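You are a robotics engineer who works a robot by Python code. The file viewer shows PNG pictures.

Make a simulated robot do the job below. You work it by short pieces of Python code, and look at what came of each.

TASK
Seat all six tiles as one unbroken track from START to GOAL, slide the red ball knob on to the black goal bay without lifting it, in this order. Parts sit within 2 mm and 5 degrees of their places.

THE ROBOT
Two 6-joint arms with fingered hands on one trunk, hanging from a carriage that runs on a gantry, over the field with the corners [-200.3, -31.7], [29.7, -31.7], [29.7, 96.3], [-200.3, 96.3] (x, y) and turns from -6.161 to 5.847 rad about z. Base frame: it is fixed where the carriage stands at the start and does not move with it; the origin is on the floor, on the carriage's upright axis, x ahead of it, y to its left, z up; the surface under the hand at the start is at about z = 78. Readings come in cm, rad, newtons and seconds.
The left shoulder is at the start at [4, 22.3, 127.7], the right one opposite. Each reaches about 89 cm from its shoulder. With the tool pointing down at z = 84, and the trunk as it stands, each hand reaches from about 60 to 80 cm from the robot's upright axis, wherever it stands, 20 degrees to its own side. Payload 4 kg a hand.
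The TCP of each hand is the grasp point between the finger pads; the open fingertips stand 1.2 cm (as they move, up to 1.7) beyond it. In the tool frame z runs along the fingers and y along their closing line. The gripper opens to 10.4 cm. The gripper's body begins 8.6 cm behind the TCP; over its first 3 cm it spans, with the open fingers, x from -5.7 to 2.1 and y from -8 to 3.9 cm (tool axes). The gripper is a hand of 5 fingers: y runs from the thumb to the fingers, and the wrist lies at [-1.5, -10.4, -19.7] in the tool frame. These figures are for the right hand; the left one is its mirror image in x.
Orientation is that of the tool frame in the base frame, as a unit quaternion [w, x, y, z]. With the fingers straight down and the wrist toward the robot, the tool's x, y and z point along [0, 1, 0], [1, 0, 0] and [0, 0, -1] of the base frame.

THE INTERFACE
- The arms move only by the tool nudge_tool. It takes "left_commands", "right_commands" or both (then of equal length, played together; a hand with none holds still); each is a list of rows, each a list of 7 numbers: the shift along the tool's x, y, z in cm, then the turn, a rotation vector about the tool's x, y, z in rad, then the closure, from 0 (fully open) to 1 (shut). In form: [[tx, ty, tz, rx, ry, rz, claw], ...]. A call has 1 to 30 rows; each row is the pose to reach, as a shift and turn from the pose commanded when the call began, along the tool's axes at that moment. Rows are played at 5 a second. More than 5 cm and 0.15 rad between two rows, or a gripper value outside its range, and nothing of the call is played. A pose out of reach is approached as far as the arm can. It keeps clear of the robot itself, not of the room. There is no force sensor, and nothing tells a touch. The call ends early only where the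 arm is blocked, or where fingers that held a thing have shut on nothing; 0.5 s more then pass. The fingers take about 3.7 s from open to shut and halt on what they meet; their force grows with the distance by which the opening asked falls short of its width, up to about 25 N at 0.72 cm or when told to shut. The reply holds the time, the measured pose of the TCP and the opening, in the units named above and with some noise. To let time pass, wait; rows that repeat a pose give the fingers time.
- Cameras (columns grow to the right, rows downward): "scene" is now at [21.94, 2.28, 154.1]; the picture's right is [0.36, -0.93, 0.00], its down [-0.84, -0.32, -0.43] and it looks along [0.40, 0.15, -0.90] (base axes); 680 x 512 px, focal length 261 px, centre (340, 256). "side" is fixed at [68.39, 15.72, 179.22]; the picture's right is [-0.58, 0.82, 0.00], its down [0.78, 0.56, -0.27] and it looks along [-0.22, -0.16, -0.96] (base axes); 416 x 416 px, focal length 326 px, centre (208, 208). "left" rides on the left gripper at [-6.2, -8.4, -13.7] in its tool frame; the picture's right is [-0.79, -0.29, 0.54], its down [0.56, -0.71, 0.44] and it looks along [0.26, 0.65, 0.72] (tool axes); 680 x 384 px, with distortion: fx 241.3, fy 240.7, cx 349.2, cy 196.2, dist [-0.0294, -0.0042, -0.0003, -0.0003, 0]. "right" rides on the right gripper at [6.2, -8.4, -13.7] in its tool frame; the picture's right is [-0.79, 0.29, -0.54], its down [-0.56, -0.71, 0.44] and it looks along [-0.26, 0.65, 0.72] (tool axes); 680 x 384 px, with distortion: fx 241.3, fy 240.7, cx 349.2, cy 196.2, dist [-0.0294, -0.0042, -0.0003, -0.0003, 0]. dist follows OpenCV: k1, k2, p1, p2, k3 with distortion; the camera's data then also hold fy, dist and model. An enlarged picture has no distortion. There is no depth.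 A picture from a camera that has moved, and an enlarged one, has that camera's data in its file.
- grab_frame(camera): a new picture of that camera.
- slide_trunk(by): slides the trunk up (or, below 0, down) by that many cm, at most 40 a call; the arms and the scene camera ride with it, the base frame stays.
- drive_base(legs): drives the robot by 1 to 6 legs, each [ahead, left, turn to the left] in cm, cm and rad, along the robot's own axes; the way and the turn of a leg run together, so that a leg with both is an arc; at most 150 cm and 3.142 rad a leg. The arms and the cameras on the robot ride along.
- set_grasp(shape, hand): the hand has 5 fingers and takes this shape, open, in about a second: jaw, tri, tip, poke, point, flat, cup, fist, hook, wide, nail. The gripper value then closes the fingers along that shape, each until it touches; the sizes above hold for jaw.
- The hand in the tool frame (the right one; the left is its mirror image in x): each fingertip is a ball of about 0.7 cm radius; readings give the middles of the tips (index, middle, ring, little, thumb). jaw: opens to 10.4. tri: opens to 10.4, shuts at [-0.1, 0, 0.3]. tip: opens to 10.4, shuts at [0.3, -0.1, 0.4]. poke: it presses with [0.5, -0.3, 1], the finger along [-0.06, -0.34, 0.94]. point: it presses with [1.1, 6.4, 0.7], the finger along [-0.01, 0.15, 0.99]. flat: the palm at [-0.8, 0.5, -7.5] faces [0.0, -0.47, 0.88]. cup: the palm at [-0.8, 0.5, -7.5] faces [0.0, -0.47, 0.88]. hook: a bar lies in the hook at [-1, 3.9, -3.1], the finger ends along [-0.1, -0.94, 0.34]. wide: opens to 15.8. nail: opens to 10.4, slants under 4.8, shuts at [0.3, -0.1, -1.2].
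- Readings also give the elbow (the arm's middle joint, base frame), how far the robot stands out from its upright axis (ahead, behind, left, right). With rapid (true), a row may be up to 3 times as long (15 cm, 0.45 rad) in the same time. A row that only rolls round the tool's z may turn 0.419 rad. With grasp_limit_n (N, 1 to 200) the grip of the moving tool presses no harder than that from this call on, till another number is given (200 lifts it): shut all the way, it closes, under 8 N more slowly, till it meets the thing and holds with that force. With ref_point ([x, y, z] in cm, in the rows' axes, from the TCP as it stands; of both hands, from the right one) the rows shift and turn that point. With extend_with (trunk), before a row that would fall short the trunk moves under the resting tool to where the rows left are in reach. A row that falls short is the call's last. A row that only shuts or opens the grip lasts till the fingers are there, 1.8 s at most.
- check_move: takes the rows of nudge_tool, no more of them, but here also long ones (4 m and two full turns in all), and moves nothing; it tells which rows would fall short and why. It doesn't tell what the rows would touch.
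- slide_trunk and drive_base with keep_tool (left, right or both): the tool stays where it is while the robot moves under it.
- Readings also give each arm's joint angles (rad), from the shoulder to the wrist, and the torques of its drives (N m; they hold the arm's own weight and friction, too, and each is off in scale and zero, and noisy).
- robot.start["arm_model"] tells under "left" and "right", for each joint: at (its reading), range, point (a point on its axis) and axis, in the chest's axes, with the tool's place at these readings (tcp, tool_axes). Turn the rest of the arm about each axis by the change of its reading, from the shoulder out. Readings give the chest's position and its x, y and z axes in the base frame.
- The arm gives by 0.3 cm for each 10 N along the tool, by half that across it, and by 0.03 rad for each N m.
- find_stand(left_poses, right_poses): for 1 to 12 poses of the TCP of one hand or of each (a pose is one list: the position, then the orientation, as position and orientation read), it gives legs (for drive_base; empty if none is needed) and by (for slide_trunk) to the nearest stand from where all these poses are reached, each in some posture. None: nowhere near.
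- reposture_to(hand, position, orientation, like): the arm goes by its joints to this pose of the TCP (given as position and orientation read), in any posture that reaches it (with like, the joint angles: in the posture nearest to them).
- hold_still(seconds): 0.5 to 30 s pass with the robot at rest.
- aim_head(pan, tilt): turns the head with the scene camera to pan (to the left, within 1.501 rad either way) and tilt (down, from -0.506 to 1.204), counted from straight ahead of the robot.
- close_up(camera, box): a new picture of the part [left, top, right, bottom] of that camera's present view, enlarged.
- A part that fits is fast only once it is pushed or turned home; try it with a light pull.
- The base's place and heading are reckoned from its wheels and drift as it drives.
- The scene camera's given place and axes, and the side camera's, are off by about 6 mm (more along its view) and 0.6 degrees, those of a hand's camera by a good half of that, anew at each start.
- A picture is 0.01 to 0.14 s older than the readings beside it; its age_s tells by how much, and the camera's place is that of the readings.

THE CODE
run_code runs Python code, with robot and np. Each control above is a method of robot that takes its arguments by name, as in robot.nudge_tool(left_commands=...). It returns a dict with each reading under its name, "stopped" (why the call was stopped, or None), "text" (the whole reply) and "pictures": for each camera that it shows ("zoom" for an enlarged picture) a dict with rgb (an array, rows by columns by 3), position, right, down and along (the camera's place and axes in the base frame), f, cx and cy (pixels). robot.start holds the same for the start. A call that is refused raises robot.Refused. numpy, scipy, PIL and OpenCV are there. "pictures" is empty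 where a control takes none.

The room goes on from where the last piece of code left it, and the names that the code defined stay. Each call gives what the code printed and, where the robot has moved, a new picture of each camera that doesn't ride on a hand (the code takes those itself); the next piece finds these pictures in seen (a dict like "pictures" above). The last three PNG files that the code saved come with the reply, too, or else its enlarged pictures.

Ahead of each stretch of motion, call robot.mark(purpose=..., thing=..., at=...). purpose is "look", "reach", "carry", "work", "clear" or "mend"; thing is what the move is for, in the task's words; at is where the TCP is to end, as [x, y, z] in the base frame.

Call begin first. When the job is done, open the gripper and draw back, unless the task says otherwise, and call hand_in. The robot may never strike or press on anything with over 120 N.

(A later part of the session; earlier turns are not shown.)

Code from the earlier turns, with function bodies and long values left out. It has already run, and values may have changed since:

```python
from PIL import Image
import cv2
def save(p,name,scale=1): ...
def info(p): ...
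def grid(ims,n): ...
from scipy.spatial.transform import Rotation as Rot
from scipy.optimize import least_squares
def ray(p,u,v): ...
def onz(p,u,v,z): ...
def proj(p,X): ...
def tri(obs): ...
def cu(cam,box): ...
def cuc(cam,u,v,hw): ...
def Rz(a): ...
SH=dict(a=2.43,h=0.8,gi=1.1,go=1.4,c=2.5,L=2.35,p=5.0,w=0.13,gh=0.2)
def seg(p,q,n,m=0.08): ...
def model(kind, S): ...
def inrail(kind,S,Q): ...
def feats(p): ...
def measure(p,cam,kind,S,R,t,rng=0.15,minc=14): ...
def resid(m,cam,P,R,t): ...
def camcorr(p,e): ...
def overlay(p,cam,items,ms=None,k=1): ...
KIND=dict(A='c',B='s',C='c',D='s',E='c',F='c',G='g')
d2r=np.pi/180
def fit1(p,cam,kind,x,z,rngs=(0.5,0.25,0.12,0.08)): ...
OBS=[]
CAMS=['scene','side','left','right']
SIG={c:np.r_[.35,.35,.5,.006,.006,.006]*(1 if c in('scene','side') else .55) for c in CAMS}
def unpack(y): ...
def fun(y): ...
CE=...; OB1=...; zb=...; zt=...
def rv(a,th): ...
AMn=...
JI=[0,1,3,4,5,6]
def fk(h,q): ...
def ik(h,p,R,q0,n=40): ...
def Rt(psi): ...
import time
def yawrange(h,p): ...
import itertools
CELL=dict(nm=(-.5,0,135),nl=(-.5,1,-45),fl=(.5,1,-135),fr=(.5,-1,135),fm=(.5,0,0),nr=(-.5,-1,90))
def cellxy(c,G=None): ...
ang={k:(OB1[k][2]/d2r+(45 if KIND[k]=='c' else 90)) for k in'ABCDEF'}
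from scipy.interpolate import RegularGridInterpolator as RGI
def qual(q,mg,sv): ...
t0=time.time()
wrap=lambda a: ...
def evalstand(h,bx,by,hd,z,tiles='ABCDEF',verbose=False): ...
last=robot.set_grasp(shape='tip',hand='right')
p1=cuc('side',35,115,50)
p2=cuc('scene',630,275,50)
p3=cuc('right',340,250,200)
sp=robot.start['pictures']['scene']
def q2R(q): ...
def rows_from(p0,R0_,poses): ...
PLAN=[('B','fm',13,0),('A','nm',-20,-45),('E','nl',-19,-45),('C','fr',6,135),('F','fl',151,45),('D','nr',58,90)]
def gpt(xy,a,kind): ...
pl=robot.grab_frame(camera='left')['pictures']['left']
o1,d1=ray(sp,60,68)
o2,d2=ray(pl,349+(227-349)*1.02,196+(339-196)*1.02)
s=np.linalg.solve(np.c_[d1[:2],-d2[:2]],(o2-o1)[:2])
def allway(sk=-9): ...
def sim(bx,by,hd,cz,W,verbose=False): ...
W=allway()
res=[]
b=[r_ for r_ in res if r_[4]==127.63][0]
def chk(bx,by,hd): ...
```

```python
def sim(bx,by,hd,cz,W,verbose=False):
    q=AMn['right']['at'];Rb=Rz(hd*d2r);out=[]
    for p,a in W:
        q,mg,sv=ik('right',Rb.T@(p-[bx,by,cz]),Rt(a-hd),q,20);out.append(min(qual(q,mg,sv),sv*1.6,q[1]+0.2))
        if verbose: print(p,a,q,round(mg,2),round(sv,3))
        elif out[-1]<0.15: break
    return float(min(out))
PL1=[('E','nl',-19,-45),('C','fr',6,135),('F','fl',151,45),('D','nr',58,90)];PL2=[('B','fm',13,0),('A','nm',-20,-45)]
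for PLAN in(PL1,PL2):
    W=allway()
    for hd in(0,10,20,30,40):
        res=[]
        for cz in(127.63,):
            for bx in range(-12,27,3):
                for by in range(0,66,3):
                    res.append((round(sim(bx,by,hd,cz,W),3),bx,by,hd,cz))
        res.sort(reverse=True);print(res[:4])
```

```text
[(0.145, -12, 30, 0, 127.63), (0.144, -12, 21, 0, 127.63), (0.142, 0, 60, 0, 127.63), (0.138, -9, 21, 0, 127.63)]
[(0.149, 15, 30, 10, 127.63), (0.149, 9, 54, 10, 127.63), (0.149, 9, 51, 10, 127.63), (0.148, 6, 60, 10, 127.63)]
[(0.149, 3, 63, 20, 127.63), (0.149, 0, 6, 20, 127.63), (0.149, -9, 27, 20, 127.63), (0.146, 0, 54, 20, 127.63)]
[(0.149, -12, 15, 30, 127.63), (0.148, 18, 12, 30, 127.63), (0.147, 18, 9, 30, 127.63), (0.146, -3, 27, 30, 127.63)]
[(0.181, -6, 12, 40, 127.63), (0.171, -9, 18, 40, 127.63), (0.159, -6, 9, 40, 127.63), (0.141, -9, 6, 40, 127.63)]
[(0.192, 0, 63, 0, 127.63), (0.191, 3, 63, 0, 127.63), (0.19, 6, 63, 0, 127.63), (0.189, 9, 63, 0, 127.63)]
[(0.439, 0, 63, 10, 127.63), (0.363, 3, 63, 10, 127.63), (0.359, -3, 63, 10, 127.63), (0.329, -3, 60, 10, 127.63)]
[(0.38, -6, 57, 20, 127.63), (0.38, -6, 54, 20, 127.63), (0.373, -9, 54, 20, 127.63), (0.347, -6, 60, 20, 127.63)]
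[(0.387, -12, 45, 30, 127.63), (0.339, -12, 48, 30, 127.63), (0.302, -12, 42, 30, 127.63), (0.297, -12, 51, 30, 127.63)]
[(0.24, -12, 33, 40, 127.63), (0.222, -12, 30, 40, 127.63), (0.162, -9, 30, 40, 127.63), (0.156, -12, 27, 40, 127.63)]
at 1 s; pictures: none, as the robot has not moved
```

```python
XS=np.arange(25,86,4);YY=np.arange(-66,3,4);YS=np.arange(-165,166,15)
def q2(q,mg,sv): return min(qual(q,mg,sv),sv*2,q[1]+0.2)
TB={}
for z in(-38,-43,-48,-53):
    T=np.full((len(XS),len(YY),len(YS)),-0.5)
    for i,x in enumerate(XS):
        for j,y in enumerate(YY):
            p=np.array([x,y,z],float);q0,mg,sv=ik('right',p,Rt(15),AMn['right']['at'],20)
            for s in(1,-1):
                q=q0;k=12
                while 0<=k<len(YS):
                    q,mg,sv=ik('right',p,Rt(YS[k]),q,8);T[i,j,k]=q2(q,mg,sv);k+=s
                    if mg<-0.3: break
    TB[z]=T
TB2={z:RGI((XS,YY,YS),np.minimum(TB[z],TB[z+5]),bounds_error=False,fill_value=-0.5) for z in(-43,-48,-53)}
ST=np.array([(bx,by,hd) for hd in range(-10,61,10) for bx in range(-14,27,2) for by in range(-16,72,2)],float)
for z in TB2:
    OPT={}
    for k in'ABCDEF':
        for c in(['nm','nl','fl','fr'] if KIND[k]=='c' else['fm','nr']):
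            d=wrap(CELL[c][2]-ang[k])
            if KIND[k]=='s': d=(d+90)%180-90
            vs=[]
            for fl in(0,180):
                v=np.full(len(ST),9.);a0=wrap(ang[k]+fl-9-ST[:,2])
                for t in np.linspace(0,1,5):
                    P=gpt(OB1[k],ang[k],KIND[k])*(1-t)+gpt(cellxy(c),CELL[c][2],KIND[k])*t-ST[:,:2];cs,sn=np.cos(ST[:,2]*d2r),np.sin(ST[:,2]*d2r)
                    v=np.minimum(v,TB2[z](np.c_[P[:,0]*cs+P[:,1]*sn,-P[:,0]*sn+P[:,1]*cs,a0+d*t]))
                vs.append(v)
            OPT[k,c]=(np.max(vs,0),np.argmax(vs,0),d)
    res=[]
    for pc in itertools.permutations(['nm','nl','fl','fr']):
      for ps in itertools.permutations(['fm','nr']):
        asg=dict(zip('ACEFBD',pc+ps))
        for g2 in('','A','AB','AC','ABC','F','EF','ABCD'):
            o=[]
            for g in([k for k in asg if k not in g2],g2):
                if not g: continue
                v=np.min([OPT[k,asg[k]][0] for k in g],0);i=v.argmax();o.append((round(float(v[i]),2),ST[i].tolist(),[(k,asg[k],round(wrap(ang[k]+180*OPT[k,asg[k]][1][i])),round(OPT[k,asg[k]][2])) for k in g]))
            res.append((min(x[0] for x in o)-2e-4*sum(abs(OPT[k,asg[k]][2]) for k in asg),g2,o))
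    for g2 in('','A','AB','AC','ABC','F','EF','ABCD'):
        print(z,g2,max([r_ for r_ in res if r_[1]==g2],key=lambda r:r[0])[2])
```

```text
-43  [(-0.09, [-4.0, -4.0, 40.0], [('A', 'nm', 160, -25), ('C', 'fr', 6, 129), ('E', 'nl', -19, -26), ('F', 'fl', 151, -106), ('B', 'fm', 13, -13), ('D', 'nr', 58, 32)])]
-43 A [(0.11, [-2.0, -14.0, 50.0], [('C', 'nm', 6, 129), ('E', 'fr', -19, 154), ('F', 'nl', 151, -16), ('B', 'fm', 13, -13), ('D', 'nr', 58, 32)]), (0.38, [-4.0, 62.0, 10.0], [('A', 'fl', -20, 65)])]
-43 AB [(0.14, [-2.0, -14.0, 50.0], [('C', 'nm', 6, 129), ('E', 'fr', -19, 154), ('F', 'nl', 151, -16), ('D', 'nr', 58, 32)]), (0.38, [-4.0, 62.0, 10.0], [('A', 'fl', -20, 65), ('B', 'fm', 13, -13)])]
-43 AC [(0.11, [-2.0, -14.0, 50.0], [('E', 'fr', -19, 154), ('F', 'fl', 151, -106), ('B', 'fm', 13, -13), ('D', 'nr', 58, 32)]), (0.06, [-6.0, -4.0, 50.0], [('A', 'nm', 160, -25), ('C', 'nl', 6, -51)])]
-43 ABC [(0.07, [-12.0, -2.0, 40.0], [('E', 'nl', -19, -26), ('F', 'fl', 151, -106), ('D', 'nr', 58, 32)]), (0.13, [-6.0, -8.0, 60.0], [('A', 'nm', 160, -25), ('B', 'fm', 13, -13), ('C', 'fr', 6, 129)])]
-43 F [(-0.02, [-4.0, -8.0, 50.0], [('A', 'nm', 160, -25), ('C', 'fr', 6, 129), ('E', 'nl', 161, -26), ('B', 'fm', 13, -13), ('D', 'nr', 58, 32)]), (0.26, [-8.0, -16.0, 50.0], [('F', 'fl', 151, -106)])]
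-43 EF [(0.07, [-4.0, -6.0, 50.0], [('A', 'nm', 160, -25), ('C', 'fr', 6, 129), ('B', 'fm', 13, -13), ('D', 'nr', 58, 32)]), (0.07, [-12.0, -2.0, 40.0], [('E', 'nl', -19, -26), ('F', 'fl', 151, -106)])]
-43 ABCD [(0.07, [-12.0, -2.0, 40.0], [('E', 'nl', -19, -26), ('F', 'fl', 151, -106)]), (0.07, [-4.0, -6.0, 50.0], [('A', 'nm', 160, -25), ('B', 'fm', 13, -13), ('C', 'fr', 6, 129), ('D', 'nr', 58, 32)])]
-48  [(-0.01, [2.0, -8.0, 50.0], [('A', 'nm', 160, -25), ('C', 'fr', 6, 129), ('E', 'nl', 161, -26), ('F', 'fl', 151, -106), ('B', 'fm', 13, -13), ('D', 'nr', 58, 32)])]
-48 A [(0.13, [0.0, -10.0, 50.0], [('C', 'nm', 6, 129), ('E', 'fr', -19, 154), ('F', 'nl', 151, -16), ('B', 'fm', 13, -13), ('D', 'nr', 58, 32)]), (0.41, [-6.0, 56.0, 20.0], [('A', 'fl', -20, 65)])]
-48 AB [(0.22, [2.0, -12.0, 50.0], [('C', 'nm', 6, 129), ('E', 'fr', -19, 154), ('F', 'nl', 151, -16), ('D', 'nr', 58, 32)]), (0.39, [2.0, 64.0, 10.0], [('A', 'fl', -20, 65), ('B', 'fm', 13, -13)])]
-48 AC [(0.13, [-6.0, -6.0, 50.0], [('E', 'nl', -19, -26), ('F', 'fl', 151, -106), ('B', 'fm', 13, -13), ('D', 'nr', 58, 32)]), (0.19, [2.0, -12.0, 60.0], [('A', 'nm', 160, -25), ('C', 'fr', 6, 129)])]
-48 ABC [(0.22, [-6.0, -16.0, 60.0], [('E', 'nl', 161, -26), ('F', 'fl', 151, -106), ('D', 'nr', 58, 32)]), (0.19, [2.0, -12.0, 60.0], [('A', 'nm', 160, -25), ('B', 'fm', 13, -13), ('C', 'fr', 6, 129)])]
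-48 F [(0.09, [-2.0, -2.0, 50.0], [('A', 'nm', 160, -25), ('C', 'fr', 6, 129), ('E', 'nl', -19, -26), ('B', 'fm', 13, -13), ('D', 'nr', 58, 32)]), (0.35, [-6.0, -8.0, 50.0], [('F', 'fl', 151, -106)])]
-48 EF [(0.11, [-2.0, -2.0, 50.0], [('A', 'nm', 160, -25), ('C', 'fr', 6, 129), ('B', 'fm', 13, -13), ('D', 'nr', 58, 32)]), (0.22, [-6.0, -16.0, 60.0], [('E', 'nl', 161, -26), ('F', 'fl', 151, -106)])]
-48 ABCD [(0.22, [-6.0, -16.0, 60.0], [('E', 'nl', 161, -26), ('F', 'fl', 151, -106)]), (0.11, [-2.0, -2.0, 50.0], [('A', 'nm', 160, -25), ('B', 'fm', 13, -13), ('C', 'fr', 6, 129), ('D', 'nr', 58, 32)])]
-53  [(0.06, [0.0, -4.0, 50.0], [('A', 'nm', 160, -25), ('C', 'fr', 6, 129), ('E', 'fl', 161, -116), ('F', 'nl', -29, -16), ('B', 'fm', 13, -13), ('D', 'nr', 58, 32)])]
-53 A [(0.2, [0.0, -6.0, 50.0], [('C', 'nm', 6, 129), ('E', 'nl', 161, -26), ('F', 'fr', -29, 164), ('B', 'fm', 13, -13), ('D', 'nr', 58, 32)]), (0.4, [6.0, 64.0, 10.0], [('A', 'fl', -20, 65)])]
-53 AB [(0.32, [2.0, -8.0, 50.0], [('C', 'nm', 6, 129), ('E', 'fr', -19, 154), ('F', 'nl', 151, -16), ('D', 'nr', 58, 32)]), (0.4, [6.0, 64.0, 10.0], [('A', 'fl', -20, 65), ('B', 'fm', 13, -13)])]
-53 AC [(0.22, [2.0, -16.0, 60.0], [('E', 'nl', 161, -26), ('F', 'fl', 151, -106), ('B', 'fm', 13, -13), ('D', 'nr', 58, 32)]), (0.25, [0.0, -6.0, 60.0], [('A', 'nm', 160, -25), ('C', 'fr', 6, 129)])]
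-53 ABC [(0.24, [2.0, -16.0, 60.0], [('E', 'nl', 161, -26), ('F', 'fl', 151, -106), ('D', 'nr', 58, 32)]), (0.25, [0.0, -6.0, 60.0], [('A', 'nm', 160, -25), ('B', 'fm', 13, -13), ('C', 'fr', 6, 129)])]
-53 F [(0.12, [-4.0, 4.0, 50.0], [('A', 'nm', 160, -25), ('C', 'fr', 6, 129), ('E', 'nl', -19, -26), ('B', 'fm', 13, -13), ('D', 'nr', 58, 32)]), (0.36, [-8.0, -8.0, 50.0], [('F', 'fl', 151, -106)])]
-53 EF [(0.14, [2.0, 0.0, 50.0], [('A', 'nm', 160, -25), ('C', 'fr', 6, 129), ('B', 'fm', 13, -13), ('D', 'nr', 58, 32)]), (0.24, [2.0, -16.0, 60.0], [('E', 'nl', 161, -26), ('F', 'fl', 151, -106)])]
-53 ABCD [(0.24, [2.0, -16.0, 60.0], [('E', 'nl', 161, -26), ('F', 'fl', 151, -106)]), (0.14, [2.0, 0.0, 50.0], [('A', 'nm', 160, -25), ('B', 'fm', 13, -13), ('C', 'fr', 6, 129), ('D', 'nr', 58, 32)])]
at 1 s; pictures: none, as the robot has not moved
```

```python
from scipy.optimize import minimize
def sim(bx,by,hd,cz,W,verbose=False):
    q=AMn['right']['at'];Rb=Rz(hd*d2r);out=[]
    for p,a in W:
        q,mg,sv=ik('right',Rb.T@(p-[bx,by,cz]),Rt(a-hd),q,20);out.append(q2(q,mg,sv))
        if verbose: print(p,a,q,round(mg,2),round(sv,3))
    return float(min(out))
PL1=[('D','nr',58,90),('E','nl',161,135),('F','fl',151,45)];PL2=[('B','fm',13,0),('C','fr',6,135),('A','nm',160,135)]
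SOL={}
for nm,PLAN in(('1',PL1),('2',PL2),('all',PL1+PL2)):
    W=allway()
    for cz in(127.63,133):
        bs=[]
        for x0 in([-4,-14,60],[0,-4,50]):
            o=minimize(lambda x:-sim(*x,cz,W)+0.002*x[2],x0,method='Nelder-Mead',options=dict(maxfev=70,initial_simplex=np.array(x0)+np.vstack([np.zeros(3),np.eye(3)*4])));bs.append((o.fun,o.x))
        b=min(bs,key=lambda b:b[0]);SOL[nm,cz]=b[1];print(nm,cz,b[1],sim(*b[1],cz,W))
sim(*SOL['all',127.63],127.63,W,True)
```

```text
1 127.63 [ -0.12 -32.62  71.72] 0.3711499752244978
1 133 [ -2.17 -23.73  67.43] 0.39835719615205245
2 127.63 [  2.35 -16.09  67.44] 0.3076305728317359
2 133 [  4.1  -15.02  72.46] 0.3872491062901693
all 127.63 [-2.47 -5.72 50.53] 0.13899619190461143
all 133 [-3.7   0.   50.99] 0.2324440550716098
[70.22 -7.35 85.  ] 49 [-0.21  1.06  0.    1.67  0.94 -0.77  0.17] 0.84 0.217
[70.22 -7.35 79.9 ] 49 [-0.12  0.89  0.    1.54  0.89 -0.78  0.01] 0.97 0.274
[62.41 -1.6  85.5 ] 65.0 [-0.22  0.98  0.    1.88  0.94 -0.88  0.01] 0.63 0.231
[54.61  4.15 80.3 ] 81 [-0.12  0.63  0.    1.89  0.86 -1.1  -0.38] 0.62 0.346
[54.61  4.15 85.  ] 81 [-0.13  0.74  0.    2.01  0.9  -1.14 -0.26] 0.51 0.285
[59.32 -7.49 85.  ] 152 [ 0.18  0.89  0.    1.47  1.52 -1.83 -1.72] 0.18 0.251
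[59.32 -7.49 79.9 ] 152 [ 0.21  0.78  0.    1.33  1.38 -1.82 -1.85] 0.19 0.253
[57.32  2.96 85.5 ] 139.0 [ 0.29  0.68  0.    1.55  1.34 -1.78 -1.39] 0.23 0.311
[55.33 13.41 80.3 ] 126 [ 0.4   0.37  0.    1.39  0.99 -1.65 -1.28] 0.36 0.355
[55.33 13.41 85.  ] 126 [ 0.41  0.41  0.    1.52  1.04 -1.72 -1.17] 0.28 0.372
[ 49.29 -10.61  85.  ] 142 [-0.56  1.5   0.    1.94  2.04 -0.95 -1.59] 0.58 0.07
[ 49.29 -10.61  79.9 ] 142 [-0.37  1.11  0.    1.84  1.71 -1.24 -1.55] 0.67 0.198
[54.07  1.41 85.5 ] 89.0 [-0.23  0.93  0.    2.03  1.11 -1.01 -0.37] 0.48 0.228
[58.84 13.42 80.3 ] 36 [ 0.17  0.16  0.    1.64 -0.01 -1.18  0.28] 0.56 0.463
[58.84 13.42 85.  ] 36 [ 0.2   0.17  0.    1.75  0.01 -1.33  0.27] 0.58 0.445
[66.73 20.01 85.  ] 4 [ 0.57  0.05  0.    1.15 -0.42 -1.27  0.83] 0.45 0.39
[66.73 20.01 79.9 ] 4 [ 0.56  0.05  0.    0.99 -0.45 -1.12  0.9 ] 0.45 0.338
[63.16 14.59 85.5 ] -2.5 [ 0.4   0.06  0.    1.43 -0.45 -1.43  0.89] 0.46 0.464
[59.6   9.16 80.3 ] -9 [ 0.2   0.07  0.    1.53 -0.49 -1.4   1.04] 0.47 0.466
[59.6   9.16 85.  ] -9 [ 0.24  0.07  0.    1.65 -0.47 -1.53  0.97] 0.47 0.469
[77.63  8.69 85.  ] -3 [ 0.62  0.33  0.    0.99 -0.2  -1.17  0.84] 0.73 0.315
[77.63  8.69 79.9 ] -3 [ 0.63  0.3   0.    0.8  -0.25 -1.01  0.89] 0.71 0.253
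[68.25  6.8  85.5 ] 61.5 [ 0.25  0.61  0.    1.56  0.74 -1.18 -0.21] 0.83 0.381
[58.87  4.91 80.3 ] 126 [ 0.3   0.59  0.    1.41  1.21 -1.6  -1.35] 0.4 0.317
[58.87  4.91 85.  ] 126 [ 0.3   0.66  0.    1.53  1.28 -1.65 -1.23] 0.36 0.32
[47.7  31.17 85.  ] 151 [ 0.86 -0.03  0.    0.83  0.63 -1.77 -1.62] 0.24 0.195
[47.7  31.17 79.9 ] 151 [ 0.95 -0.03  0.    0.49  0.62 -1.56 -1.77] 0.37 0.072
[50.78 20.53 85.5 ] 138.5 [ 0.55  0.18  0.    1.4   0.85 -1.87 -1.33] 0.14 0.371
[53.86  9.89 80.3 ] 126 [ 0.27  0.45  0.    1.54  1.07 -1.63 -1.23] 0.38 0.378
[53.86  9.89 85.  ] 126 [ 0.28  0.5   0.    1.66  1.14 -1.69 -1.12] 0.32 0.372
at 1 s; pictures: none, as the robot has not moved
```

```python
x0=[-3.7,0,51,133]
o=minimize(lambda x:-sim(*x,W)+0.002*x[2],x0,method='Nelder-Mead',options=dict(maxfev=160,initial_simplex=np.array(x0)+np.vstack([np.zeros(4),np.eye(4)*2.5])));print(o.x,sim(*o.x,W,True));STAND=o.x
def chk(bx,by,hd,cz):
    p0=np.array(last['right_position']);Rc=q2R(last['right_orientation']);Rb=Rz(hd*d2r)
    for a,b in((0,15),(14,30)):
        ps=[(Rb.T@(p-[bx,by,cz-127.63]),Rt(a_-hd),0.6) for p,a_ in [(np.array([66,8,88.]),50)]+W[a:b]]
        print(robot.check_move(right_commands=rows_from(p0,Rc,ps))['text'][:600])
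chk(*STAND)
```

```text
[70.22 -7.35 85.  ] 49 [-0.42  1.06  0.    1.45  1.17 -0.44 -0.09] 0.73 0.156
[70.22 -7.35 79.9 ] 49 [-0.25  0.89  0.    1.25  1.22 -0.51 -0.36] 0.9 0.169
[62.41 -1.6  85.5 ] 65.0 [-0.52  1.05  0.    1.7   1.1  -0.47 -0.16] 0.63 0.178
[54.61  4.15 80.3 ] 81 [-0.37  0.73  0.    1.71  1.05 -0.73 -0.58] 0.79 0.274
[54.61  4.15 85.  ] 81 [-0.46  0.89  0.    1.86  1.04 -0.68 -0.39] 0.66 0.265
[59.32 -7.49 85.  ] 152 [-0.04  0.94  0.    1.24  1.56 -1.63 -2.04] 0.38 0.215
[59.32 -7.49 79.9 ] 152 [ 0.1   0.79  0.    1.    1.37 -1.65 -2.2 ] 0.36 0.181
[57.32  2.96 85.5 ] 139.0 [ 0.02  0.81  0.    1.42  1.46 -1.52 -1.65] 0.48 0.275
[55.33 13.41 80.3 ] 126 [ 0.18  0.51  0.    1.29  1.15 -1.42 -1.48] 0.59 0.31
[55.33 13.41 85.  ] 126 [ 0.14  0.59  0.    1.47  1.21 -1.46 -1.34] 0.54 0.34
[ 49.29 -10.61  85.  ] 142 [-0.72  1.3   0.    1.7   2.02 -0.94 -1.9 ] 0.43 0.148
[ 49.29 -10.61  79.9 ] 142 [-0.5   1.01  0.    1.55  1.74 -1.16 -1.9 ] 0.65 0.249
[54.07  1.41 85.5 ] 89.0 [-0.57  1.05  0.    1.86  1.3  -0.58 -0.6 ] 0.59 0.212
[58.84 13.42 80.3 ] 36 [-0.08  0.32  0.    1.54  0.09 -0.86  0.39] 0.72 0.415
[58.84 13.42 85.  ] 36 [-0.1   0.37  0.    1.71  0.12 -1.    0.43] 0.78 0.441
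[66.73 20.01 85.  ] 4 [ 0.31  0.21  0.    1.2  -0.31 -1.09  0.93] 0.61 0.399
[66.73 20.01 79.9 ] 4 [ 0.34  0.19  0.    0.99 -0.37 -0.92  1.01] 0.59 0.325
[63.16 14.59 85.5 ] -2.5 [ 0.13  0.24  0.    1.46 -0.31 -1.22  1.04] 0.64 0.448
[59.6   9.16 80.3 ] -9 [-0.04  0.23  0.    1.46 -0.38 -1.16  1.24] 0.63 0.434
[59.6   9.16 85.  ] -9 [-0.05  0.26  0.    1.63 -0.33 -1.3   1.19] 0.67 0.45
[77.63  8.69 85.  ] -3 [ 0.38  0.46  0.    0.95 -0.08 -0.94  0.93] 0.87 0.3
[77.63  8.69 79.9 ] -3 [ 0.47  0.42  0.    0.65 -0.17 -0.72  0.97] 0.61 0.193
[68.25  6.8  85.5 ] 61.5 [-0.04  0.76  0.    1.45  0.95 -0.82 -0.3 ] 1.06 0.289
[58.87  4.91 80.3 ] 126 [ 0.11  0.69  0.    1.21  1.35 -1.39 -1.62] 0.62 0.259
[58.87  4.91 85.  ] 126 [ 0.03  0.8   0.    1.4   1.44 -1.39 -1.48] 0.62 0.28
[47.7  31.17 85.  ] 151 [ 0.58  0.11  0.    1.03  0.73 -1.71 -1.7 ] 0.29 0.263
[47.7  31.17 79.9 ] 151 [ 0.66  0.09  0.    0.72  0.71 -1.54 -1.85] 0.47 0.151
[50.78 20.53 85.5 ] 138.5 [ 0.28  0.36  0.    1.43  1.   -1.67 -1.45] 0.34 0.366
[53.86  9.89 80.3 ] 126 [ 0.05  0.59  0.    1.41  1.23 -1.37 -1.45] 0.63 0.33
[53.86  9.89 85.  ] 126 [-0.    0.68  0.    1.58  1.3  -1.39 -1.32] 0.62 0.339
[ -2.15   1.98  53.5  137.32] 0.29350037066480117
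every row is in reach
right fingertips at the last pose, as now bent (base frame): [[51.2, -42.9, 75.0], [44.8, -43.1, 79.6], [44.0, -44.5, 80.3], [43.1, -45.9, 80.9], [39.8, -40.4, 75.1]]
every row is in reach
right fingertips at the last pose, as now bent (base frame): [[40.3, -34.5, 75.0], [40.5, -40.9, 79.6], [41.9, -41.7, 80.3], [43.3, -42.6, 80.9], [37.8, -45.9, 75.1]]
at 1 s; pictures: scene, side
```

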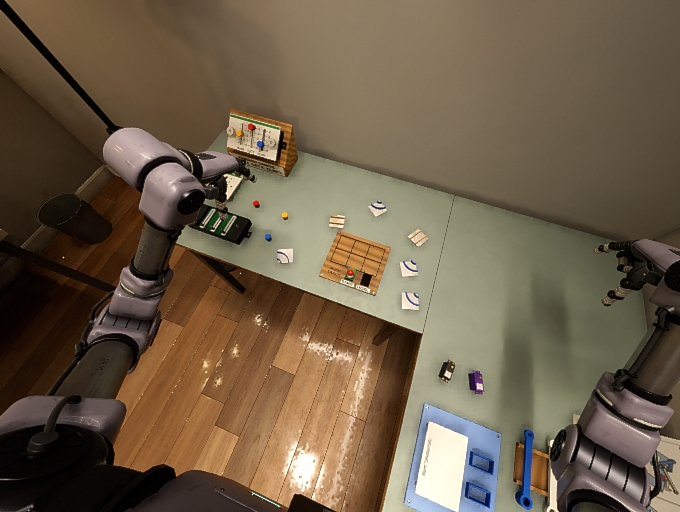

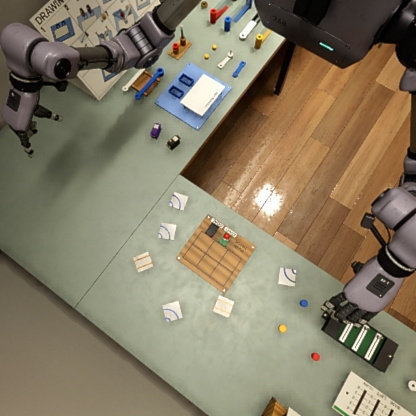

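```python
robot.mark(purpose='reach',thing='straight tile',at=[70.2,-7.35,80])
last=robot.slide_trunk(by=9.0)
th=53.5*d2r;V=np.array([[np.sin(th),np.cos(th)-1],[1-np.cos(th),np.sin(th)]])/th;v=np.linalg.solve(V,[-2.2,2.0])
last=robot.drive_base(legs=[[float(v[0]),float(v[1]),th]]);print(last['stopped'])
last=robot.aim_head(pan=-0.9,tilt=1.1);print(last['text'])
p=robot.grab_frame(camera='right');print(p.keys());save(p['pictures']['right'],'a.png',1.5)
```

```text
None
time_s: 7.3
left_position: [-3.27, 64.06, 114.34]
left_orientation: [0.0, 0.315, 0.949, 0.0]
left_width: 10.38
left_shape: jaw
left_fingertips: [[-1.11, 5.8, 0.28], [1.08, 5.88, 0.38], [3.18, 5.88, 0.0], [5.57, 5.45, -1.79], [-0.02, -5.89, 0.17]]
left_joint angles: [0.337, 0.656, 0.0, 2.208, 0.635, -1.778, 0.38]
left_joint torques: [13.15, 7.06, -0.04, 4.16, -0.68, 0.66, -0.09]
left_elbow: [-27.49, 40.99, 111.79]
right_position: [67.22, 24.27, 112.81]
right_orientation: [0.0, 0.316, 0.949, 0.001]
right_width: 10.41
right_shape: tip
right_fingertips: [[1.07, 5.81, 0.32], [-1.01, -0.31, -4.66], [-2.62, -0.73, -5.49], [-4.18, -0.88, -6.25], [-0.03, -6.04, 0.21]]
right_joint angles: [0.604, 0.49, 0.0, 1.723, 0.492, -1.663, 0.072]
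right_joint torques: [24.84, 11.39, -0.56, 7.57, -1.0, 0.94, 0.16]
right_elbow: [42.62, -2.07, 113.4]
trunk travel left (down, up): [-61.9, 18.1]
robot x, y, heading: [-2.42, 1.69, 0.932]
stands out: [66.0, 9.4, 51.0, 48.7]
chest position: [-2.25, 2.02, 136.69]
chest axes: [[0.5976, 0.8018, 0.0], [-0.8018, 0.5976, 0.0], [0.0, 0.0, 1.0]]
head pan, tilt: [-0.901, 1.1]
dict_keys(['stopped', 'text', 'taken', 'pictures'])
at 7 s; pictures: scene, side, a.png
```

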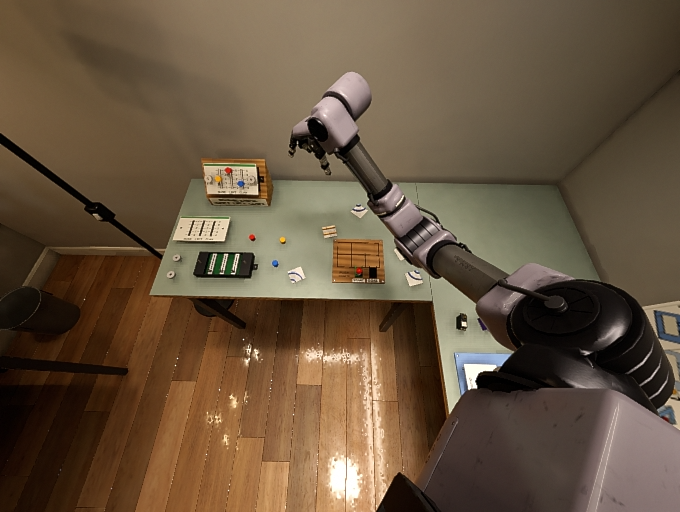

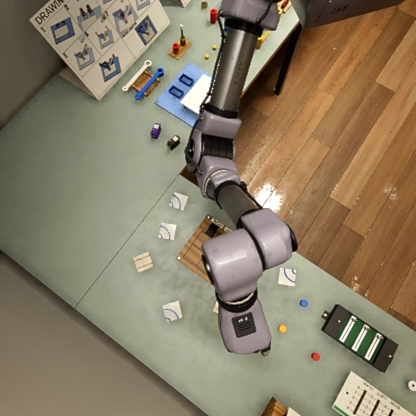

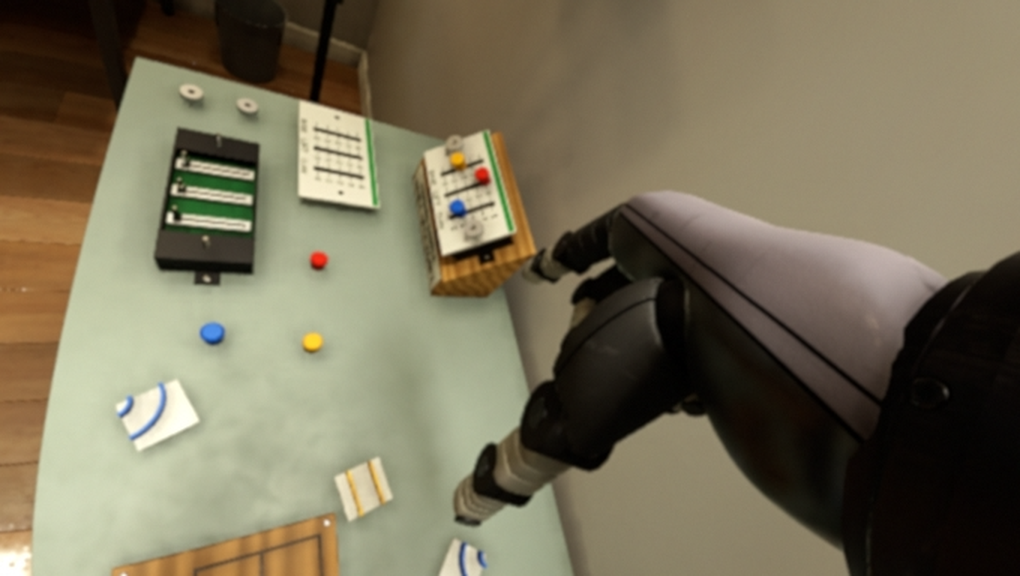

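```python
def T4(R,t): T=np.eye(4);T[:3,:3]=R;T[:3,3]=t;return T
def ex(e): return T4(Rot.from_rotvec(e[3:]).as_matrix(),e[:3])
def lg(T): return np.r_[T[:3,3],Rot.from_matrix(T[:3,:3]).as_rotvec()]
inv=np.linalg.inv
def camT(p):
    M=np.array([p['right'],p['down'],p['along']]).T;U,_,Vt=np.linalg.svd(M);return T4(U@Vt,p['position'])
def camI(p): return dict(position=np.zeros(3),right=np.array([1.,0,0]),down=np.array([0,1.,0]),along=np.array([0,0,1.]),f=p['f'],cx=p['cx'],cy=p['cy'])
def fit6(p,kind,Tco,rngs=(0.35,0.2,0.1,0.07),tilt=0.03):
    cam=camI(p);P=model(kind,SH)[0];e=np.zeros(6);pr=np.array([.6,.6,.4,tilt,tilt,.15])
    for rng in rngs:
        T=Tco@ex(e);m=measure(p,cam,kind,SH,T[:3,:3],T[:3,3],rng)
        if len(m)<12: return None
        def f(e):
            T=Tco@ex(e);return np.r_[resid(m,cam,P,T[:3,:3],T[:3,3])/0.03,e/pr*0.7]
        r=least_squares(f,e,loss='soft_l1' if rng>0.15 else 'cauchy',f_scale=0.8);e=r.x
    T=Tco@ex(e);rs=r.fun[:-6];m=m[np.abs(rs)<1.7]
    if len(m)<12: return None
    g=lambda d:resid(m,cam,P,(T@ex(d))[:3,:3],(T@ex(d))[:3,3])/0.03
    g0=g(np.zeros(6));J=np.array([(g(np.eye(6)[i]*1e-4)-g0)/1e-4 for i in range(6)]).T
    H=J.T@J+np.diag(1/np.array([3,3,3,.5,.5,.5])**2);C=inv(H)
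    Tu=T@ex(-C@J.T@g0)
    C=C+np.diag(np.array([.012,.012,.015,.005,.005,.003])**2)
    v=T[:3,:3].T@T[:3,3]*0.002;C=C+np.outer(v,v)
    return dict(T=Tu,Tp=T,L=np.linalg.cholesky(inv(C)).T,m=m,n=len(m),err=float(np.median(np.abs(rs))*0.03),p=p,kind=kind,Tc=camT(p),sd=np.sqrt(np.diag(C)))
EST=dict(ce={c:CE[c].copy() for c in CAMS},od=np.zeros(3),ob={k:np.array(v) for k,v in OB1.items()},zt=zt,zb=zb,sn={})
def obT(k,E=None):
    E=E or EST;x=E['ob'][k];return T4(Rz(x[2]),[x[0],x[1],E['zb'] if k=='G' else E['zt']])
def camW(Tc,cam,st=1,stop=None,E=None):
    E=E or EST;T=Tc@ex(E['ce'][cam])
    if (cam,stop) in E['sn']: T=T@ex(E['sn'][cam,stop])
    if st==0 or cam=='side': T=T4(Rz(E['od'][2]),[*E['od'][:2],0])@T
    return T
PO=[];STOP=1
for o in OBS:
    f=fit6(o['p'],KIND[o['ob']],inv(camW(camT(o['p']),o['cam'],0))@obT(o['ob']),(0.12,0.08));f.update(cam=o['cam'],ob=o['ob'],st=0,stop=0);PO.append(f)
SN=np.array([.025,.025,.025,.0012,.0012,.0012]);EXTRA=[]
def bundle(show=True):
    global EST
    sk=sorted({(o['cam'],o['stop']) for o in PO if o['cam']=='right'})
    def up(y): return dict(ce={c:y[6*i:6*i+6] for i,c in enumerate(CAMS)},od=y[24:27],ob={k:y[27+3*i:30+3*i] for i,k in enumerate('ABCDEFG')},zt=y[48],zb=y[49],sn={s:y[50+6*i:56+6*i] for i,s in enumerate(sk)})
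    def f(y):
        E=up(y);r=[o['L']@lg(inv(camW(o['Tc'],o['cam'],o['st'],o['stop'],E)@o['T'])@obT(o['ob'],E)) for o in PO]
        r=[x/(1+x@x/25)**.25 for x in r]
        return np.concatenate(r+[E['ce'][c]/SIG[c] for c in CAMS]+[E['od']/[.5,.5,.015]]+[v/SN for v in E['sn'].values()]+[g(E) for g in EXTRA])
    y=np.concatenate([EST['ce'][c] for c in CAMS]+[EST['od']]+[EST['ob'][k] for k in'ABCDEFG']+[[EST['zt'],EST['zb']]]+[EST['sn'].get(s,np.zeros(6)) for s in sk])
    r=least_squares(f,y,x_scale='jac',max_nfev=12,ftol=1e-4);EST=up(r.x);sd=np.sqrt(np.diag(inv(r.jac.T@r.jac)))
    if show:
        print('chi',np.linalg.norm(r.fun[:6*len(PO)].reshape(-1,6),axis=1)[-14:],'od',EST['od']*[1,1,57.3],'ceR',EST['ce']['right']/SIG['right'])
        print({k:(v[:2],round(float(v[2]/d2r),1)) for k,v in EST['ob'].items()},round(EST['zt'],2),round(EST['zb'],2),'sd',sd[45:50])
def shoot(cam,T,half=(2.9,2.9),zr=(-0.3,1.2)):
    p=robot.grab_frame(camera=cam)['pictures'][cam];H,W=p['rgb'].shape[:2];Tco=inv(camW(camT(p),cam))@T
    B=np.array([[x,y,z] for x in np.linspace(-half[0],half[0],5) for y in np.linspace(-half[1],half[1],5) for z in zr])@Tco[:3,:3].T+Tco[:3,3];B=B[B[:,2]>2]
    if len(B)==0: return None
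    xy=B[:,:2]/B[:,2:];r2=(xy**2).sum(1,keepdims=True);ok=r2[:,0]<4
    if 'dist' in p: xy=xy*(1+p['dist'][0]*r2+p['dist'][1]*r2**2)
    uv=(xy*p['f']+[p['cx'],p['cy']])[ok]
    if len(uv)==0 or not((uv>0)&(uv<[W,H])).all(1).any(): return None
    lo=np.maximum(uv.min(0),0);hi=np.minimum(uv.max(0),[W,H]);c=(lo+hi)/2
    return cuc(cam,*c,min(W/2,max((hi[0]-lo[0])/2,(hi[1]-lo[1])/2*W/H,20)*1.08))
def look(cam,kind,T,**kw):
    p=shoot(cam,T,(5.4,7.9) if kind=='g' else(2.9,2.9))
    if p is None: return None
    f=fit6(p,kind,inv(camW(camT(p),cam))@T,**kw)
    if f: f.update(cam=cam,st=1,stop=STOP)
    else: global lastp;lastp=p
    return f
def ovl(f): return overlay(f['p'],camI(f['p']),[(f['kind'],f['Tp'][:3,:3],f['Tp'][:3,3])],[f['m']])
def mosaic(ims,name='a.png',n=2):
    ims=[cv2.copyMakeBorder(i.astype('uint8'),0,max(x.shape[0] for x in ims)-i.shape[0],0,680-i.shape[1],cv2.BORDER_CONSTANT) for i in ims];Image.fromarray(grid(ims,min(n,len(ims)))).save(name)
def survey(pairs,nmin=45,**kw):
    fs=[]
    for cam,k in pairs:
        f=look(cam,KIND[k],obT(k),**kw)
        if f is None: print(cam,k,'none');continue
        d=lg(inv(obT(k))@camW(f['Tc'],cam)@f['Tp']);ok=f['n']>=nmin and f['err']<0.02
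        print(cam,k,f['n'],round(f['err'],3),d*[1,1,1,57.3,57.3,57.3],'' if ok else 'REJ');f['ob']=k;fs.append(f)
        if ok: PO.append(f)
    return fs
fs=survey([('scene','G'),('scene','A'),('scene','B'),('scene','C'),('right','A'),('right','B')],nmin=70,rngs=(0.7,0.5,0.3,0.2,0.1,0.07))
mosaic([ovl(f) for f in fs],n=3);t0=time.time();bundle();print(time.time()-t0)
```

```text
Traceback (most recent call last):
  File "code17", line 36, in <module>
    f=fit6(o['p'],KIND[o['ob']],inv(camW(camT(o['p']),o['cam'],0))@obT(o['ob']),(0.12,0.08));f.update(cam=o['cam'],ob=o['ob'],st=0,stop=0);PO.append(f)
  File "code17", line 24, in fit6
    v=T[:3,:3].T@T[:3,3]*0.002;C=C+np.outer(v,v)
                                 ~^~~~~~~~~~~~~~
ValueError: operands could not be broadcast together with shapes (6,6) (3,3)
at 7 s; pictures: none, as the robot has not moved
```

```python
def fit6(p,kind,Tco,rngs=(0.35,0.2,0.1,0.07),tilt=0.03):
    cam=camI(p);P=model(kind,SH)[0];e=np.zeros(6);pr=np.array([.6,.6,.4,tilt,tilt,.15])
    for rng in rngs:
        T=Tco@ex(e);m=measure(p,cam,kind,SH,T[:3,:3],T[:3,3],rng)
        if len(m)<12: return None
        def f(e):
            T=Tco@ex(e);return np.r_[resid(m,cam,P,T[:3,:3],T[:3,3])/0.03,e/pr*0.7]
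        r=least_squares(f,e,loss='soft_l1' if rng>0.15 else 'cauchy',f_scale=0.8);e=r.x
    T=Tco@ex(e);rs=r.fun[:-6];m=m[np.abs(rs)<1.7]
    if len(m)<12: return None
    g=lambda d:resid(m,cam,P,(T@ex(d))[:3,:3],(T@ex(d))[:3,3])/0.03
    g0=g(np.zeros(6));J=np.array([(g(np.eye(6)[i]*1e-4)-g0)/1e-4 for i in range(6)]).T
    H=J.T@J+np.diag(1/np.array([3,3,3,.5,.5,.5])**2);C=inv(H)
    Tu=T@ex(-C@J.T@g0)
    C=C+np.diag(np.array([.012,.012,.015,.005,.005,.003])**2)
    v=T[:3,:3].T@T[:3,3]*0.002;C[:3,:3]+=np.outer(v,v)
    return dict(T=Tu,Tp=T,L=np.linalg.cholesky(inv(C)).T,m=m,n=len(m),err=float(np.median(np.abs(rs))*0.03),p=p,kind=kind,Tc=camT(p),sd=np.sqrt(np.diag(C)))
PO=[];STOP=1
for o in OBS:
    f=fit6(o['p'],KIND[o['ob']],inv(camW(camT(o['p']),o['cam'],0))@obT(o['ob']),(0.12,0.08));f.update(cam=o['cam'],ob=o['ob'],st=0,stop=0);PO.append(f)
SN=np.array([.025,.025,.025,.0012,.0012,.0012]);EXTRA=[]
def bundle(show=True):
    global EST
    sk=sorted({(o['cam'],o['stop']) for o in PO if o['cam']=='right'})
    def up(y): return dict(ce={c:y[6*i:6*i+6] for i,c in enumerate(CAMS)},od=y[24:27],ob={k:y[27+3*i:30+3*i] for i,k in enumerate('ABCDEFG')},zt=y[48],zb=y[49],sn={s:y[50+6*i:56+6*i] for i,s in enumerate(sk)})
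    def f(y):
        E=up(y);r=[o['L']@lg(inv(camW(o['Tc'],o['cam'],o['st'],o['stop'],E)@o['T'])@obT(o['ob'],E)) for o in PO]
        r=[x/(1+x@x/25)**.25 for x in r]
        return np.concatenate(r+[E['ce'][c]/SIG[c] for c in CAMS]+[E['od']/[.5,.5,.015]]+[v/SN for v in E['sn'].values()]+[g(E) for g in EXTRA])
    y=np.concatenate([EST['ce'][c] for c in CAMS]+[EST['od']]+[EST['ob'][k] for k in'ABCDEFG']+[[EST['zt'],EST['zb']]]+[EST['sn'].get(s,np.zeros(6)) for s in sk])
    r=least_squares(f,y,x_scale='jac',max_nfev=12,ftol=1e-4);EST=up(r.x);sd=np.sqrt(np.diag(inv(r.jac.T@r.jac)))
    if show:
        print('chi',np.linalg.norm(r.fun[:6*len(PO)].reshape(-1,6),axis=1)[-14:],'od',EST['od']*[1,1,57.3],'ceR',EST['ce']['right']/SIG['right'])
        print({k:(v[:2],round(float(v[2]/d2r),1)) for k,v in EST['ob'].items()},round(EST['zt'],2),round(EST['zb'],2),'sd',sd[45:50])
def shoot(cam,T,half=(2.9,2.9),zr=(-0.3,1.2)):
    p=robot.grab_frame(camera=cam)['pictures'][cam];H,W=p['rgb'].shape[:2];Tco=inv(camW(camT(p),cam))@T
    B=np.array([[x,y,z] for x in np.linspace(-half[0],half[0],5) for y in np.linspace(-half[1],half[1],5) for z in zr])@Tco[:3,:3].T+Tco[:3,3];B=B[B[:,2]>2]
    if len(B)==0: return None
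    xy=B[:,:2]/B[:,2:];r2=(xy**2).sum(1,keepdims=True);ok=r2[:,0]<4
    if 'dist' in p: xy=xy*(1+p['dist'][0]*r2+p['dist'][1]*r2**2)
    uv=(xy*p['f']+[p['cx'],p['cy']])[ok]
    if len(uv)==0 or not((uv>0)&(uv<[W,H])).all(1).any(): return None
    lo=np.maximum(uv.min(0),0);hi=np.minimum(uv.max(0),[W,H]);c=(lo+hi)/2
    return cuc(cam,*c,min(W/2,max((hi[0]-lo[0])/2,(hi[1]-lo[1])/2*W/H,20)*1.08))
def look(cam,kind,T,**kw):
    global lastp
    p=shoot(cam,T,(5.4,7.9) if kind=='g' else(2.9,2.9));lastp=p
    if p is None: return None
    f=fit6(p,kind,inv(camW(camT(p),cam))@T,**kw)
    if f: f.update(cam=cam,st=1,stop=STOP)
    return f
def ovl(f): return overlay(f['p'],camI(f['p']),[(f['kind'],f['Tp'][:3,:3],f['Tp'][:3,3])],[f['m']])
def mosaic(ims,name='a.png',n=2):
    ims=[cv2.copyMakeBorder(i.astype('uint8'),0,max(x.shape[0] for x in ims)-i.shape[0],0,680-i.shape[1],cv2.BORDER_CONSTANT) for i in ims];Image.fromarray(grid(ims,min(n,len(ims)))).save(name)
def survey(pairs,nmin=45,**kw):
    fs=[]
    for cam,k in pairs:
        f=look(cam,KIND[k],obT(k),**kw)
        if f is None: print(cam,k,'none');continue
        d=lg(inv(obT(k))@camW(f['Tc'],cam)@f['Tp']);ok=f['n']>=nmin and f['err']<0.02
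        print(cam,k,f['n'],round(f['err'],3),d*[1,1,1,57.3,57.3,57.3],'' if ok else 'REJ');f['ob']=k;fs.append(f)
        if ok: PO.append(f)
    return fs
fs=survey([('scene','G'),('scene','A'),('scene','B'),('scene','C'),('right','A'),('right','B')],nmin=70,rngs=(0.7,0.5,0.3,0.2,0.1,0.07))
mosaic([ovl(f) for f in fs],n=3);t0=time.time();bundle();print(time.time()-t0)
```

```text
scene G 240 0.013 [-0.13  0.02  0.15 -0.02  0.12 -0.  ] 
scene A 123 0.006 [ 0.05  0.08  0.09  0.16 -0.85  0.21] 
scene B 131 0.007 [-0.04 -0.07  0.04  0.12 -0.15 -0.05] 
scene C 119 0.005 [-0.18 -0.09  0.18 -0.12  0.08 -0.13] 
right A 121 0.003 [-0.08 -0.16 -0.01  0.08 -0.15  0.08] 
right B 140 0.005 [ 0.05  0.16  0.08 -0.71  0.03 -0.02] 
chi [1.5  1.39 2.95 0.68 0.72 0.81 0.69 0.77 1.1  2.   0.74 1.01 0.56 1.63] od [-0.01 -0.03  0.01] ceR [-0.71 -0.05 -0.78 -0.43 -0.83 -0.66]
{'A': (array([48.77, 30.92]), 115.1), 'B': (array([66.8 , 20.11]), -77.1), 'C': (array([76.64,  8.66]), -38.8), 'D': (array([70.27, -7.25]), -32.1), 'E': (array([58.37, -7.03]), -64.3), 'F': (array([48.42, -9.98]), -74.3), 'G': (array([57.16,  9.26]), 0.1)} 78.77 78.8 sd [0.08 0.1  0.   0.15 0.15]
1.5709316730499268
at 7 s; pictures: none, as the robot has not moved
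```

```python
from scipy.spatial.transform import Slerp
CL=0.0
def cur(): return T4(q2R(last['right_orientation']),last['right_position'])
def psi(T=None): T=cur() if T is None else T;return np.arctan2(T[1,1],T[0,1])/d2r
def tips(): f=np.array(last['right_fingertips']);return f[0],f[4]
def status():
    T=cur();print('t',last['time_s'],'stop',last['stopped'],'pos',T[:3,3],'psi',round(psi(),2),'tilt',T[:2,2]*57.3,'w',last['right_width'],'tips',*tips(),'tq',np.array(last['right_joint torques'])[JI],'cz',last['chest position'][2])
def play(poses,base=None,check=True,**kw):
    global last,CL,STOP
    B=cur() if base is None else base;rows=rows_from(B[:3,3],B[:3,:3],poses)
    if check:
        t=robot.check_move(right_commands=rows)['text']
        if not t.startswith('every row'): print(t);raise RuntimeError('not in reach')
    last=robot.nudge_tool(right_commands=rows,**kw);CL=poses[-1][2];STOP+=1;status()
def path(T1,c1=None,T0=None,c0=None,up=0,dn=0,step=3.5,rot=0.14,nmin=2,rspan=(0,1),cspan=(0,1)):
    # rises by up, crosses, sinks by dn, with rounded corners and eased ends
    T0=cur() if T0 is None else T0;c0=CL if c0 is None else c0;c1=c0 if c1 is None else c1
    a,d=T0[:3,3],T1[:3,3];b=a+[0,0,up];c=d+[0,0,dn];t=np.linspace(0,1,60)[:,None];Lc=np.linalg.norm(c-b);u=(c-b)/max(Lc,1e-6)
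    b1=a+(b-a)*.6;b2=b+u*min(Lc/2,up*.6);c1_=c-u*min(Lc/2,dn*.6);c2=d+(c-d)*.6
    bz=lambda p,q,r:(1-t)**2*p+2*t*(1-t)*q+t*t*r;ln=lambda p,q:p+(q-p)*t
    P=np.vstack([ln(a,b1),bz(b1,b,b2),ln(b2,c1_),bz(c1_,c,c2),ln(c2,d)]);s=np.r_[0,np.cumsum(np.linalg.norm(np.diff(P,axis=0),axis=1)+1e-6)]
    fr=np.clip((s-s[59])/(s[240]-s[59]),0,1);w=Rot.from_matrix(T0[:3,:3].T@T1[:3,:3]).as_rotvec()
    fr2=np.clip((fr-rspan[0])/(rspan[1]-rspan[0]),0,1);fc=np.clip((fr-cspan[0])/(cspan[1]-cspan[0]),0,1)
    tau=np.r_[0,np.cumsum(np.maximum(np.diff(s)/step,np.diff(fr2)*np.linalg.norm(w)/rot))]
    for n in range(nmin,31):
        v=np.minimum(1,np.minimum(np.arange(1,n+1),np.arange(n,0,-1))/3.)
        if v.sum()>=tau[-1]: break
    ts=np.cumsum(v)/v.sum()*tau[-1]
    return [(np.array([np.interp(x,tau,P[:,i]) for i in range(3)]),T0[:3,:3]@Rot.from_rotvec(w*np.interp(x,tau,fr2)).as_matrix(),c0+(c1-c0)*np.interp(x,tau,fc)) for x in ts]
PC=np.array([0.35,-0.05,0.35]);SKEW=9.0   # pinch middle in the tool, skew of the pinch line
def graspT(k,a_near,hz=0.8):
    x=EST['ob'][k];a=x[2]/d2r+(45 if KIND[k]=='c' else 90);g=gpt(x,a,KIND[k]);a=a_near+((a-a_near+90)%180-90)
    R=Rt(a-SKEW);return T4(R,np.r_[g,EST['zt']+hz]-R@PC)
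def upz(T,z): T=T.copy();T[2,3]+=z;return T
Tg=graspT('B',13)
robot.mark(purpose='reach',thing='straight tile',at=Tg[:3,3].tolist())
play(path(upz(Tg,3.2),0.63,dn=4,cspan=(0,0.8)))
fs=survey([('right','B'),('right','A'),('right','G')],nmin=60)
mosaic([ovl(f) for f in fs]+[shoot('scene',upz(obT('B'),2),zr=(-2,6))['rgb']],n=2);bundle()
```

```text
t 10.0 stop None pos [66.85 19.63 83.13] psi 4.3 tilt [-0.08 -0.08] w 3.65 tips [0.79 2.52 0.38] [ 0.   -2.77  0.3 ] tq [20.27  8.89  9.53 -1.83  0.72  0.14] cz 136.69
right B 83 0.004 [-0.05  0.12 -0.    0.12 -0.05 -0.18] 
right A none
right G 47 0.011 [ 0.21 -0.22 -0.27 -3.1   2.03 -1.04] REJ
chi [1.39 2.95 0.67 0.76 0.84 0.69 0.75 1.16 2.01 0.75 1.05 0.66 1.56 0.91] od [-0.01 -0.04  0.01] ceR [-0.58  0.39 -0.82 -0.38 -0.6  -0.39]
{'A': (array([48.82, 30.91]), 115.0), 'B': (array([66.85, 20.08]), -77.2), 'C': (array([76.68,  8.63]), -38.9), 'D': (array([70.28, -7.28]), -32.1), 'E': (array([58.39, -7.06]), -64.3), 'F': (array([ 48.43, -10.  ]), -74.3), 'G': (array([57.19,  9.24]), 0.1)} 78.76 78.78 sd [0.07 0.08 0.   0.15 0.15]
at 10 s; pictures: scene, side, a.png
```

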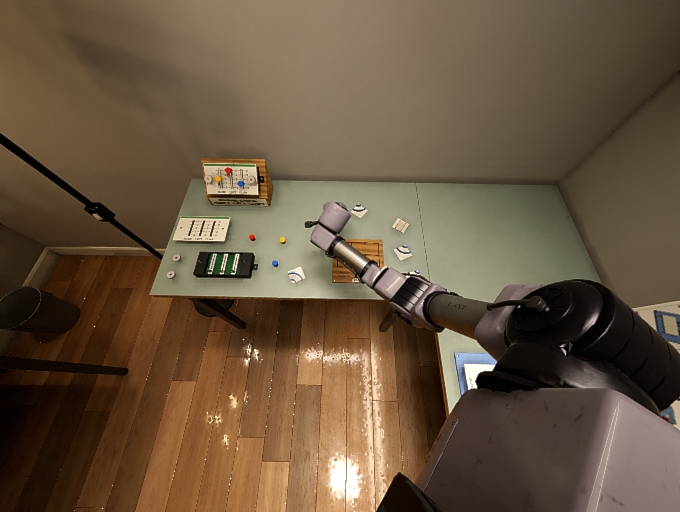

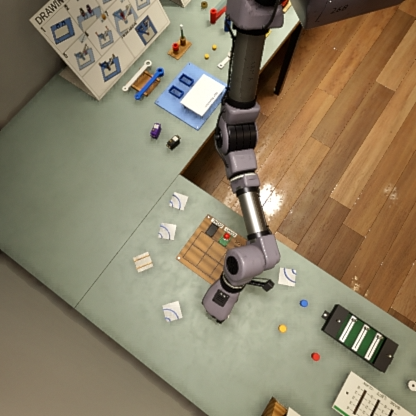

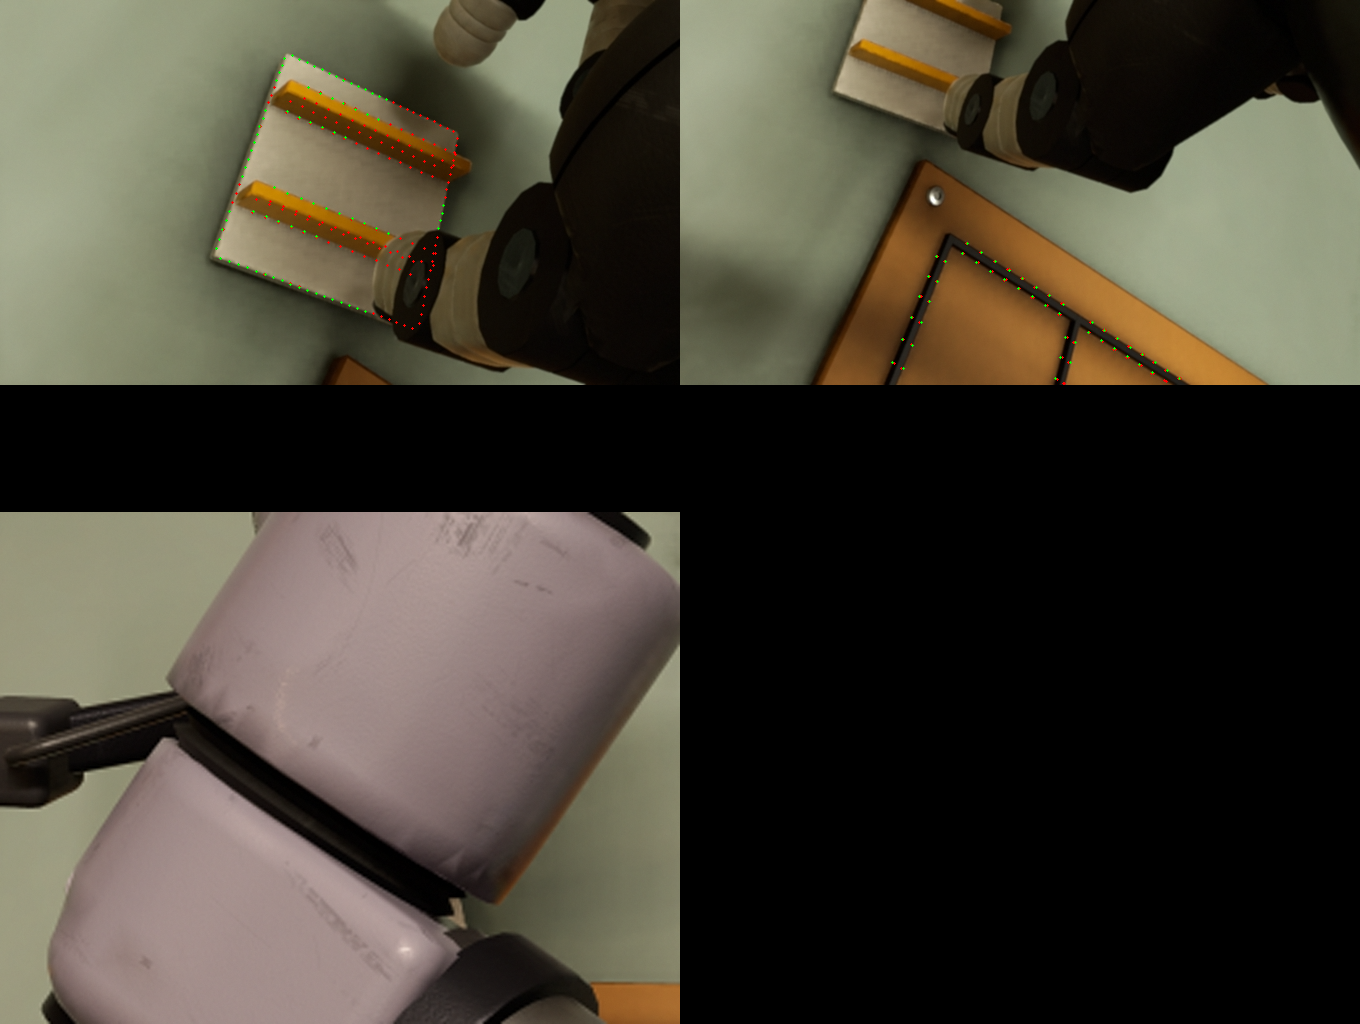

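```python
def tipview(k=2):
    p=cuc('right',345,245,110);Tcw=inv(camW(camT(p),'right'))@cur();im=cv2.resize(np.clip(255*(p['rgb']/255.)**0.7,0,255).astype('uint8'),None,fx=k,fy=k,interpolation=cv2.INTER_CUBIC)
    for c in tips():
        X=Tcw[:3,:3]@c+Tcw[:3,3];d=X/np.linalg.norm(X);e1=np.cross(d,[0,1,0]);e1/=np.linalg.norm(e1);e2=np.cross(d,e1)
        for t in np.linspace(0,6.28,40):
            u,v=proj(camI(p),X+0.7*(e1*np.cos(t)+e2*np.sin(t)));cv2.circle(im,(int(u*k),int(v*k)),1,(255,0,0),-1)
        u,v=proj(camI(p),X)*k
        for j,col in enumerate([(255,0,0),(0,255,0),(0,0,255)]):
            u2,v2=proj(camI(p),X+0.5*Tcw[:3,j])*k;cv2.line(im,(int(u),int(v)),(int(u2),int(v2)),col,1)
    return p,im
p,im=tipview();Image.fromarray(im).save('a.png')
print(inv(cur())@camT(p))
q=shoot('side',upz(obT('B'),2),zr=(-2,6));save(q,'b.png',2)
```

```text
[[ -0.79  -0.56  -0.26   6.07]
 [  0.29  -0.71   0.65  -8.38]
 [ -0.54   0.44   0.72 -13.68]
 [  0.     0.     0.     1.  ]]
at 10 s; pictures: a.png, b.png
```

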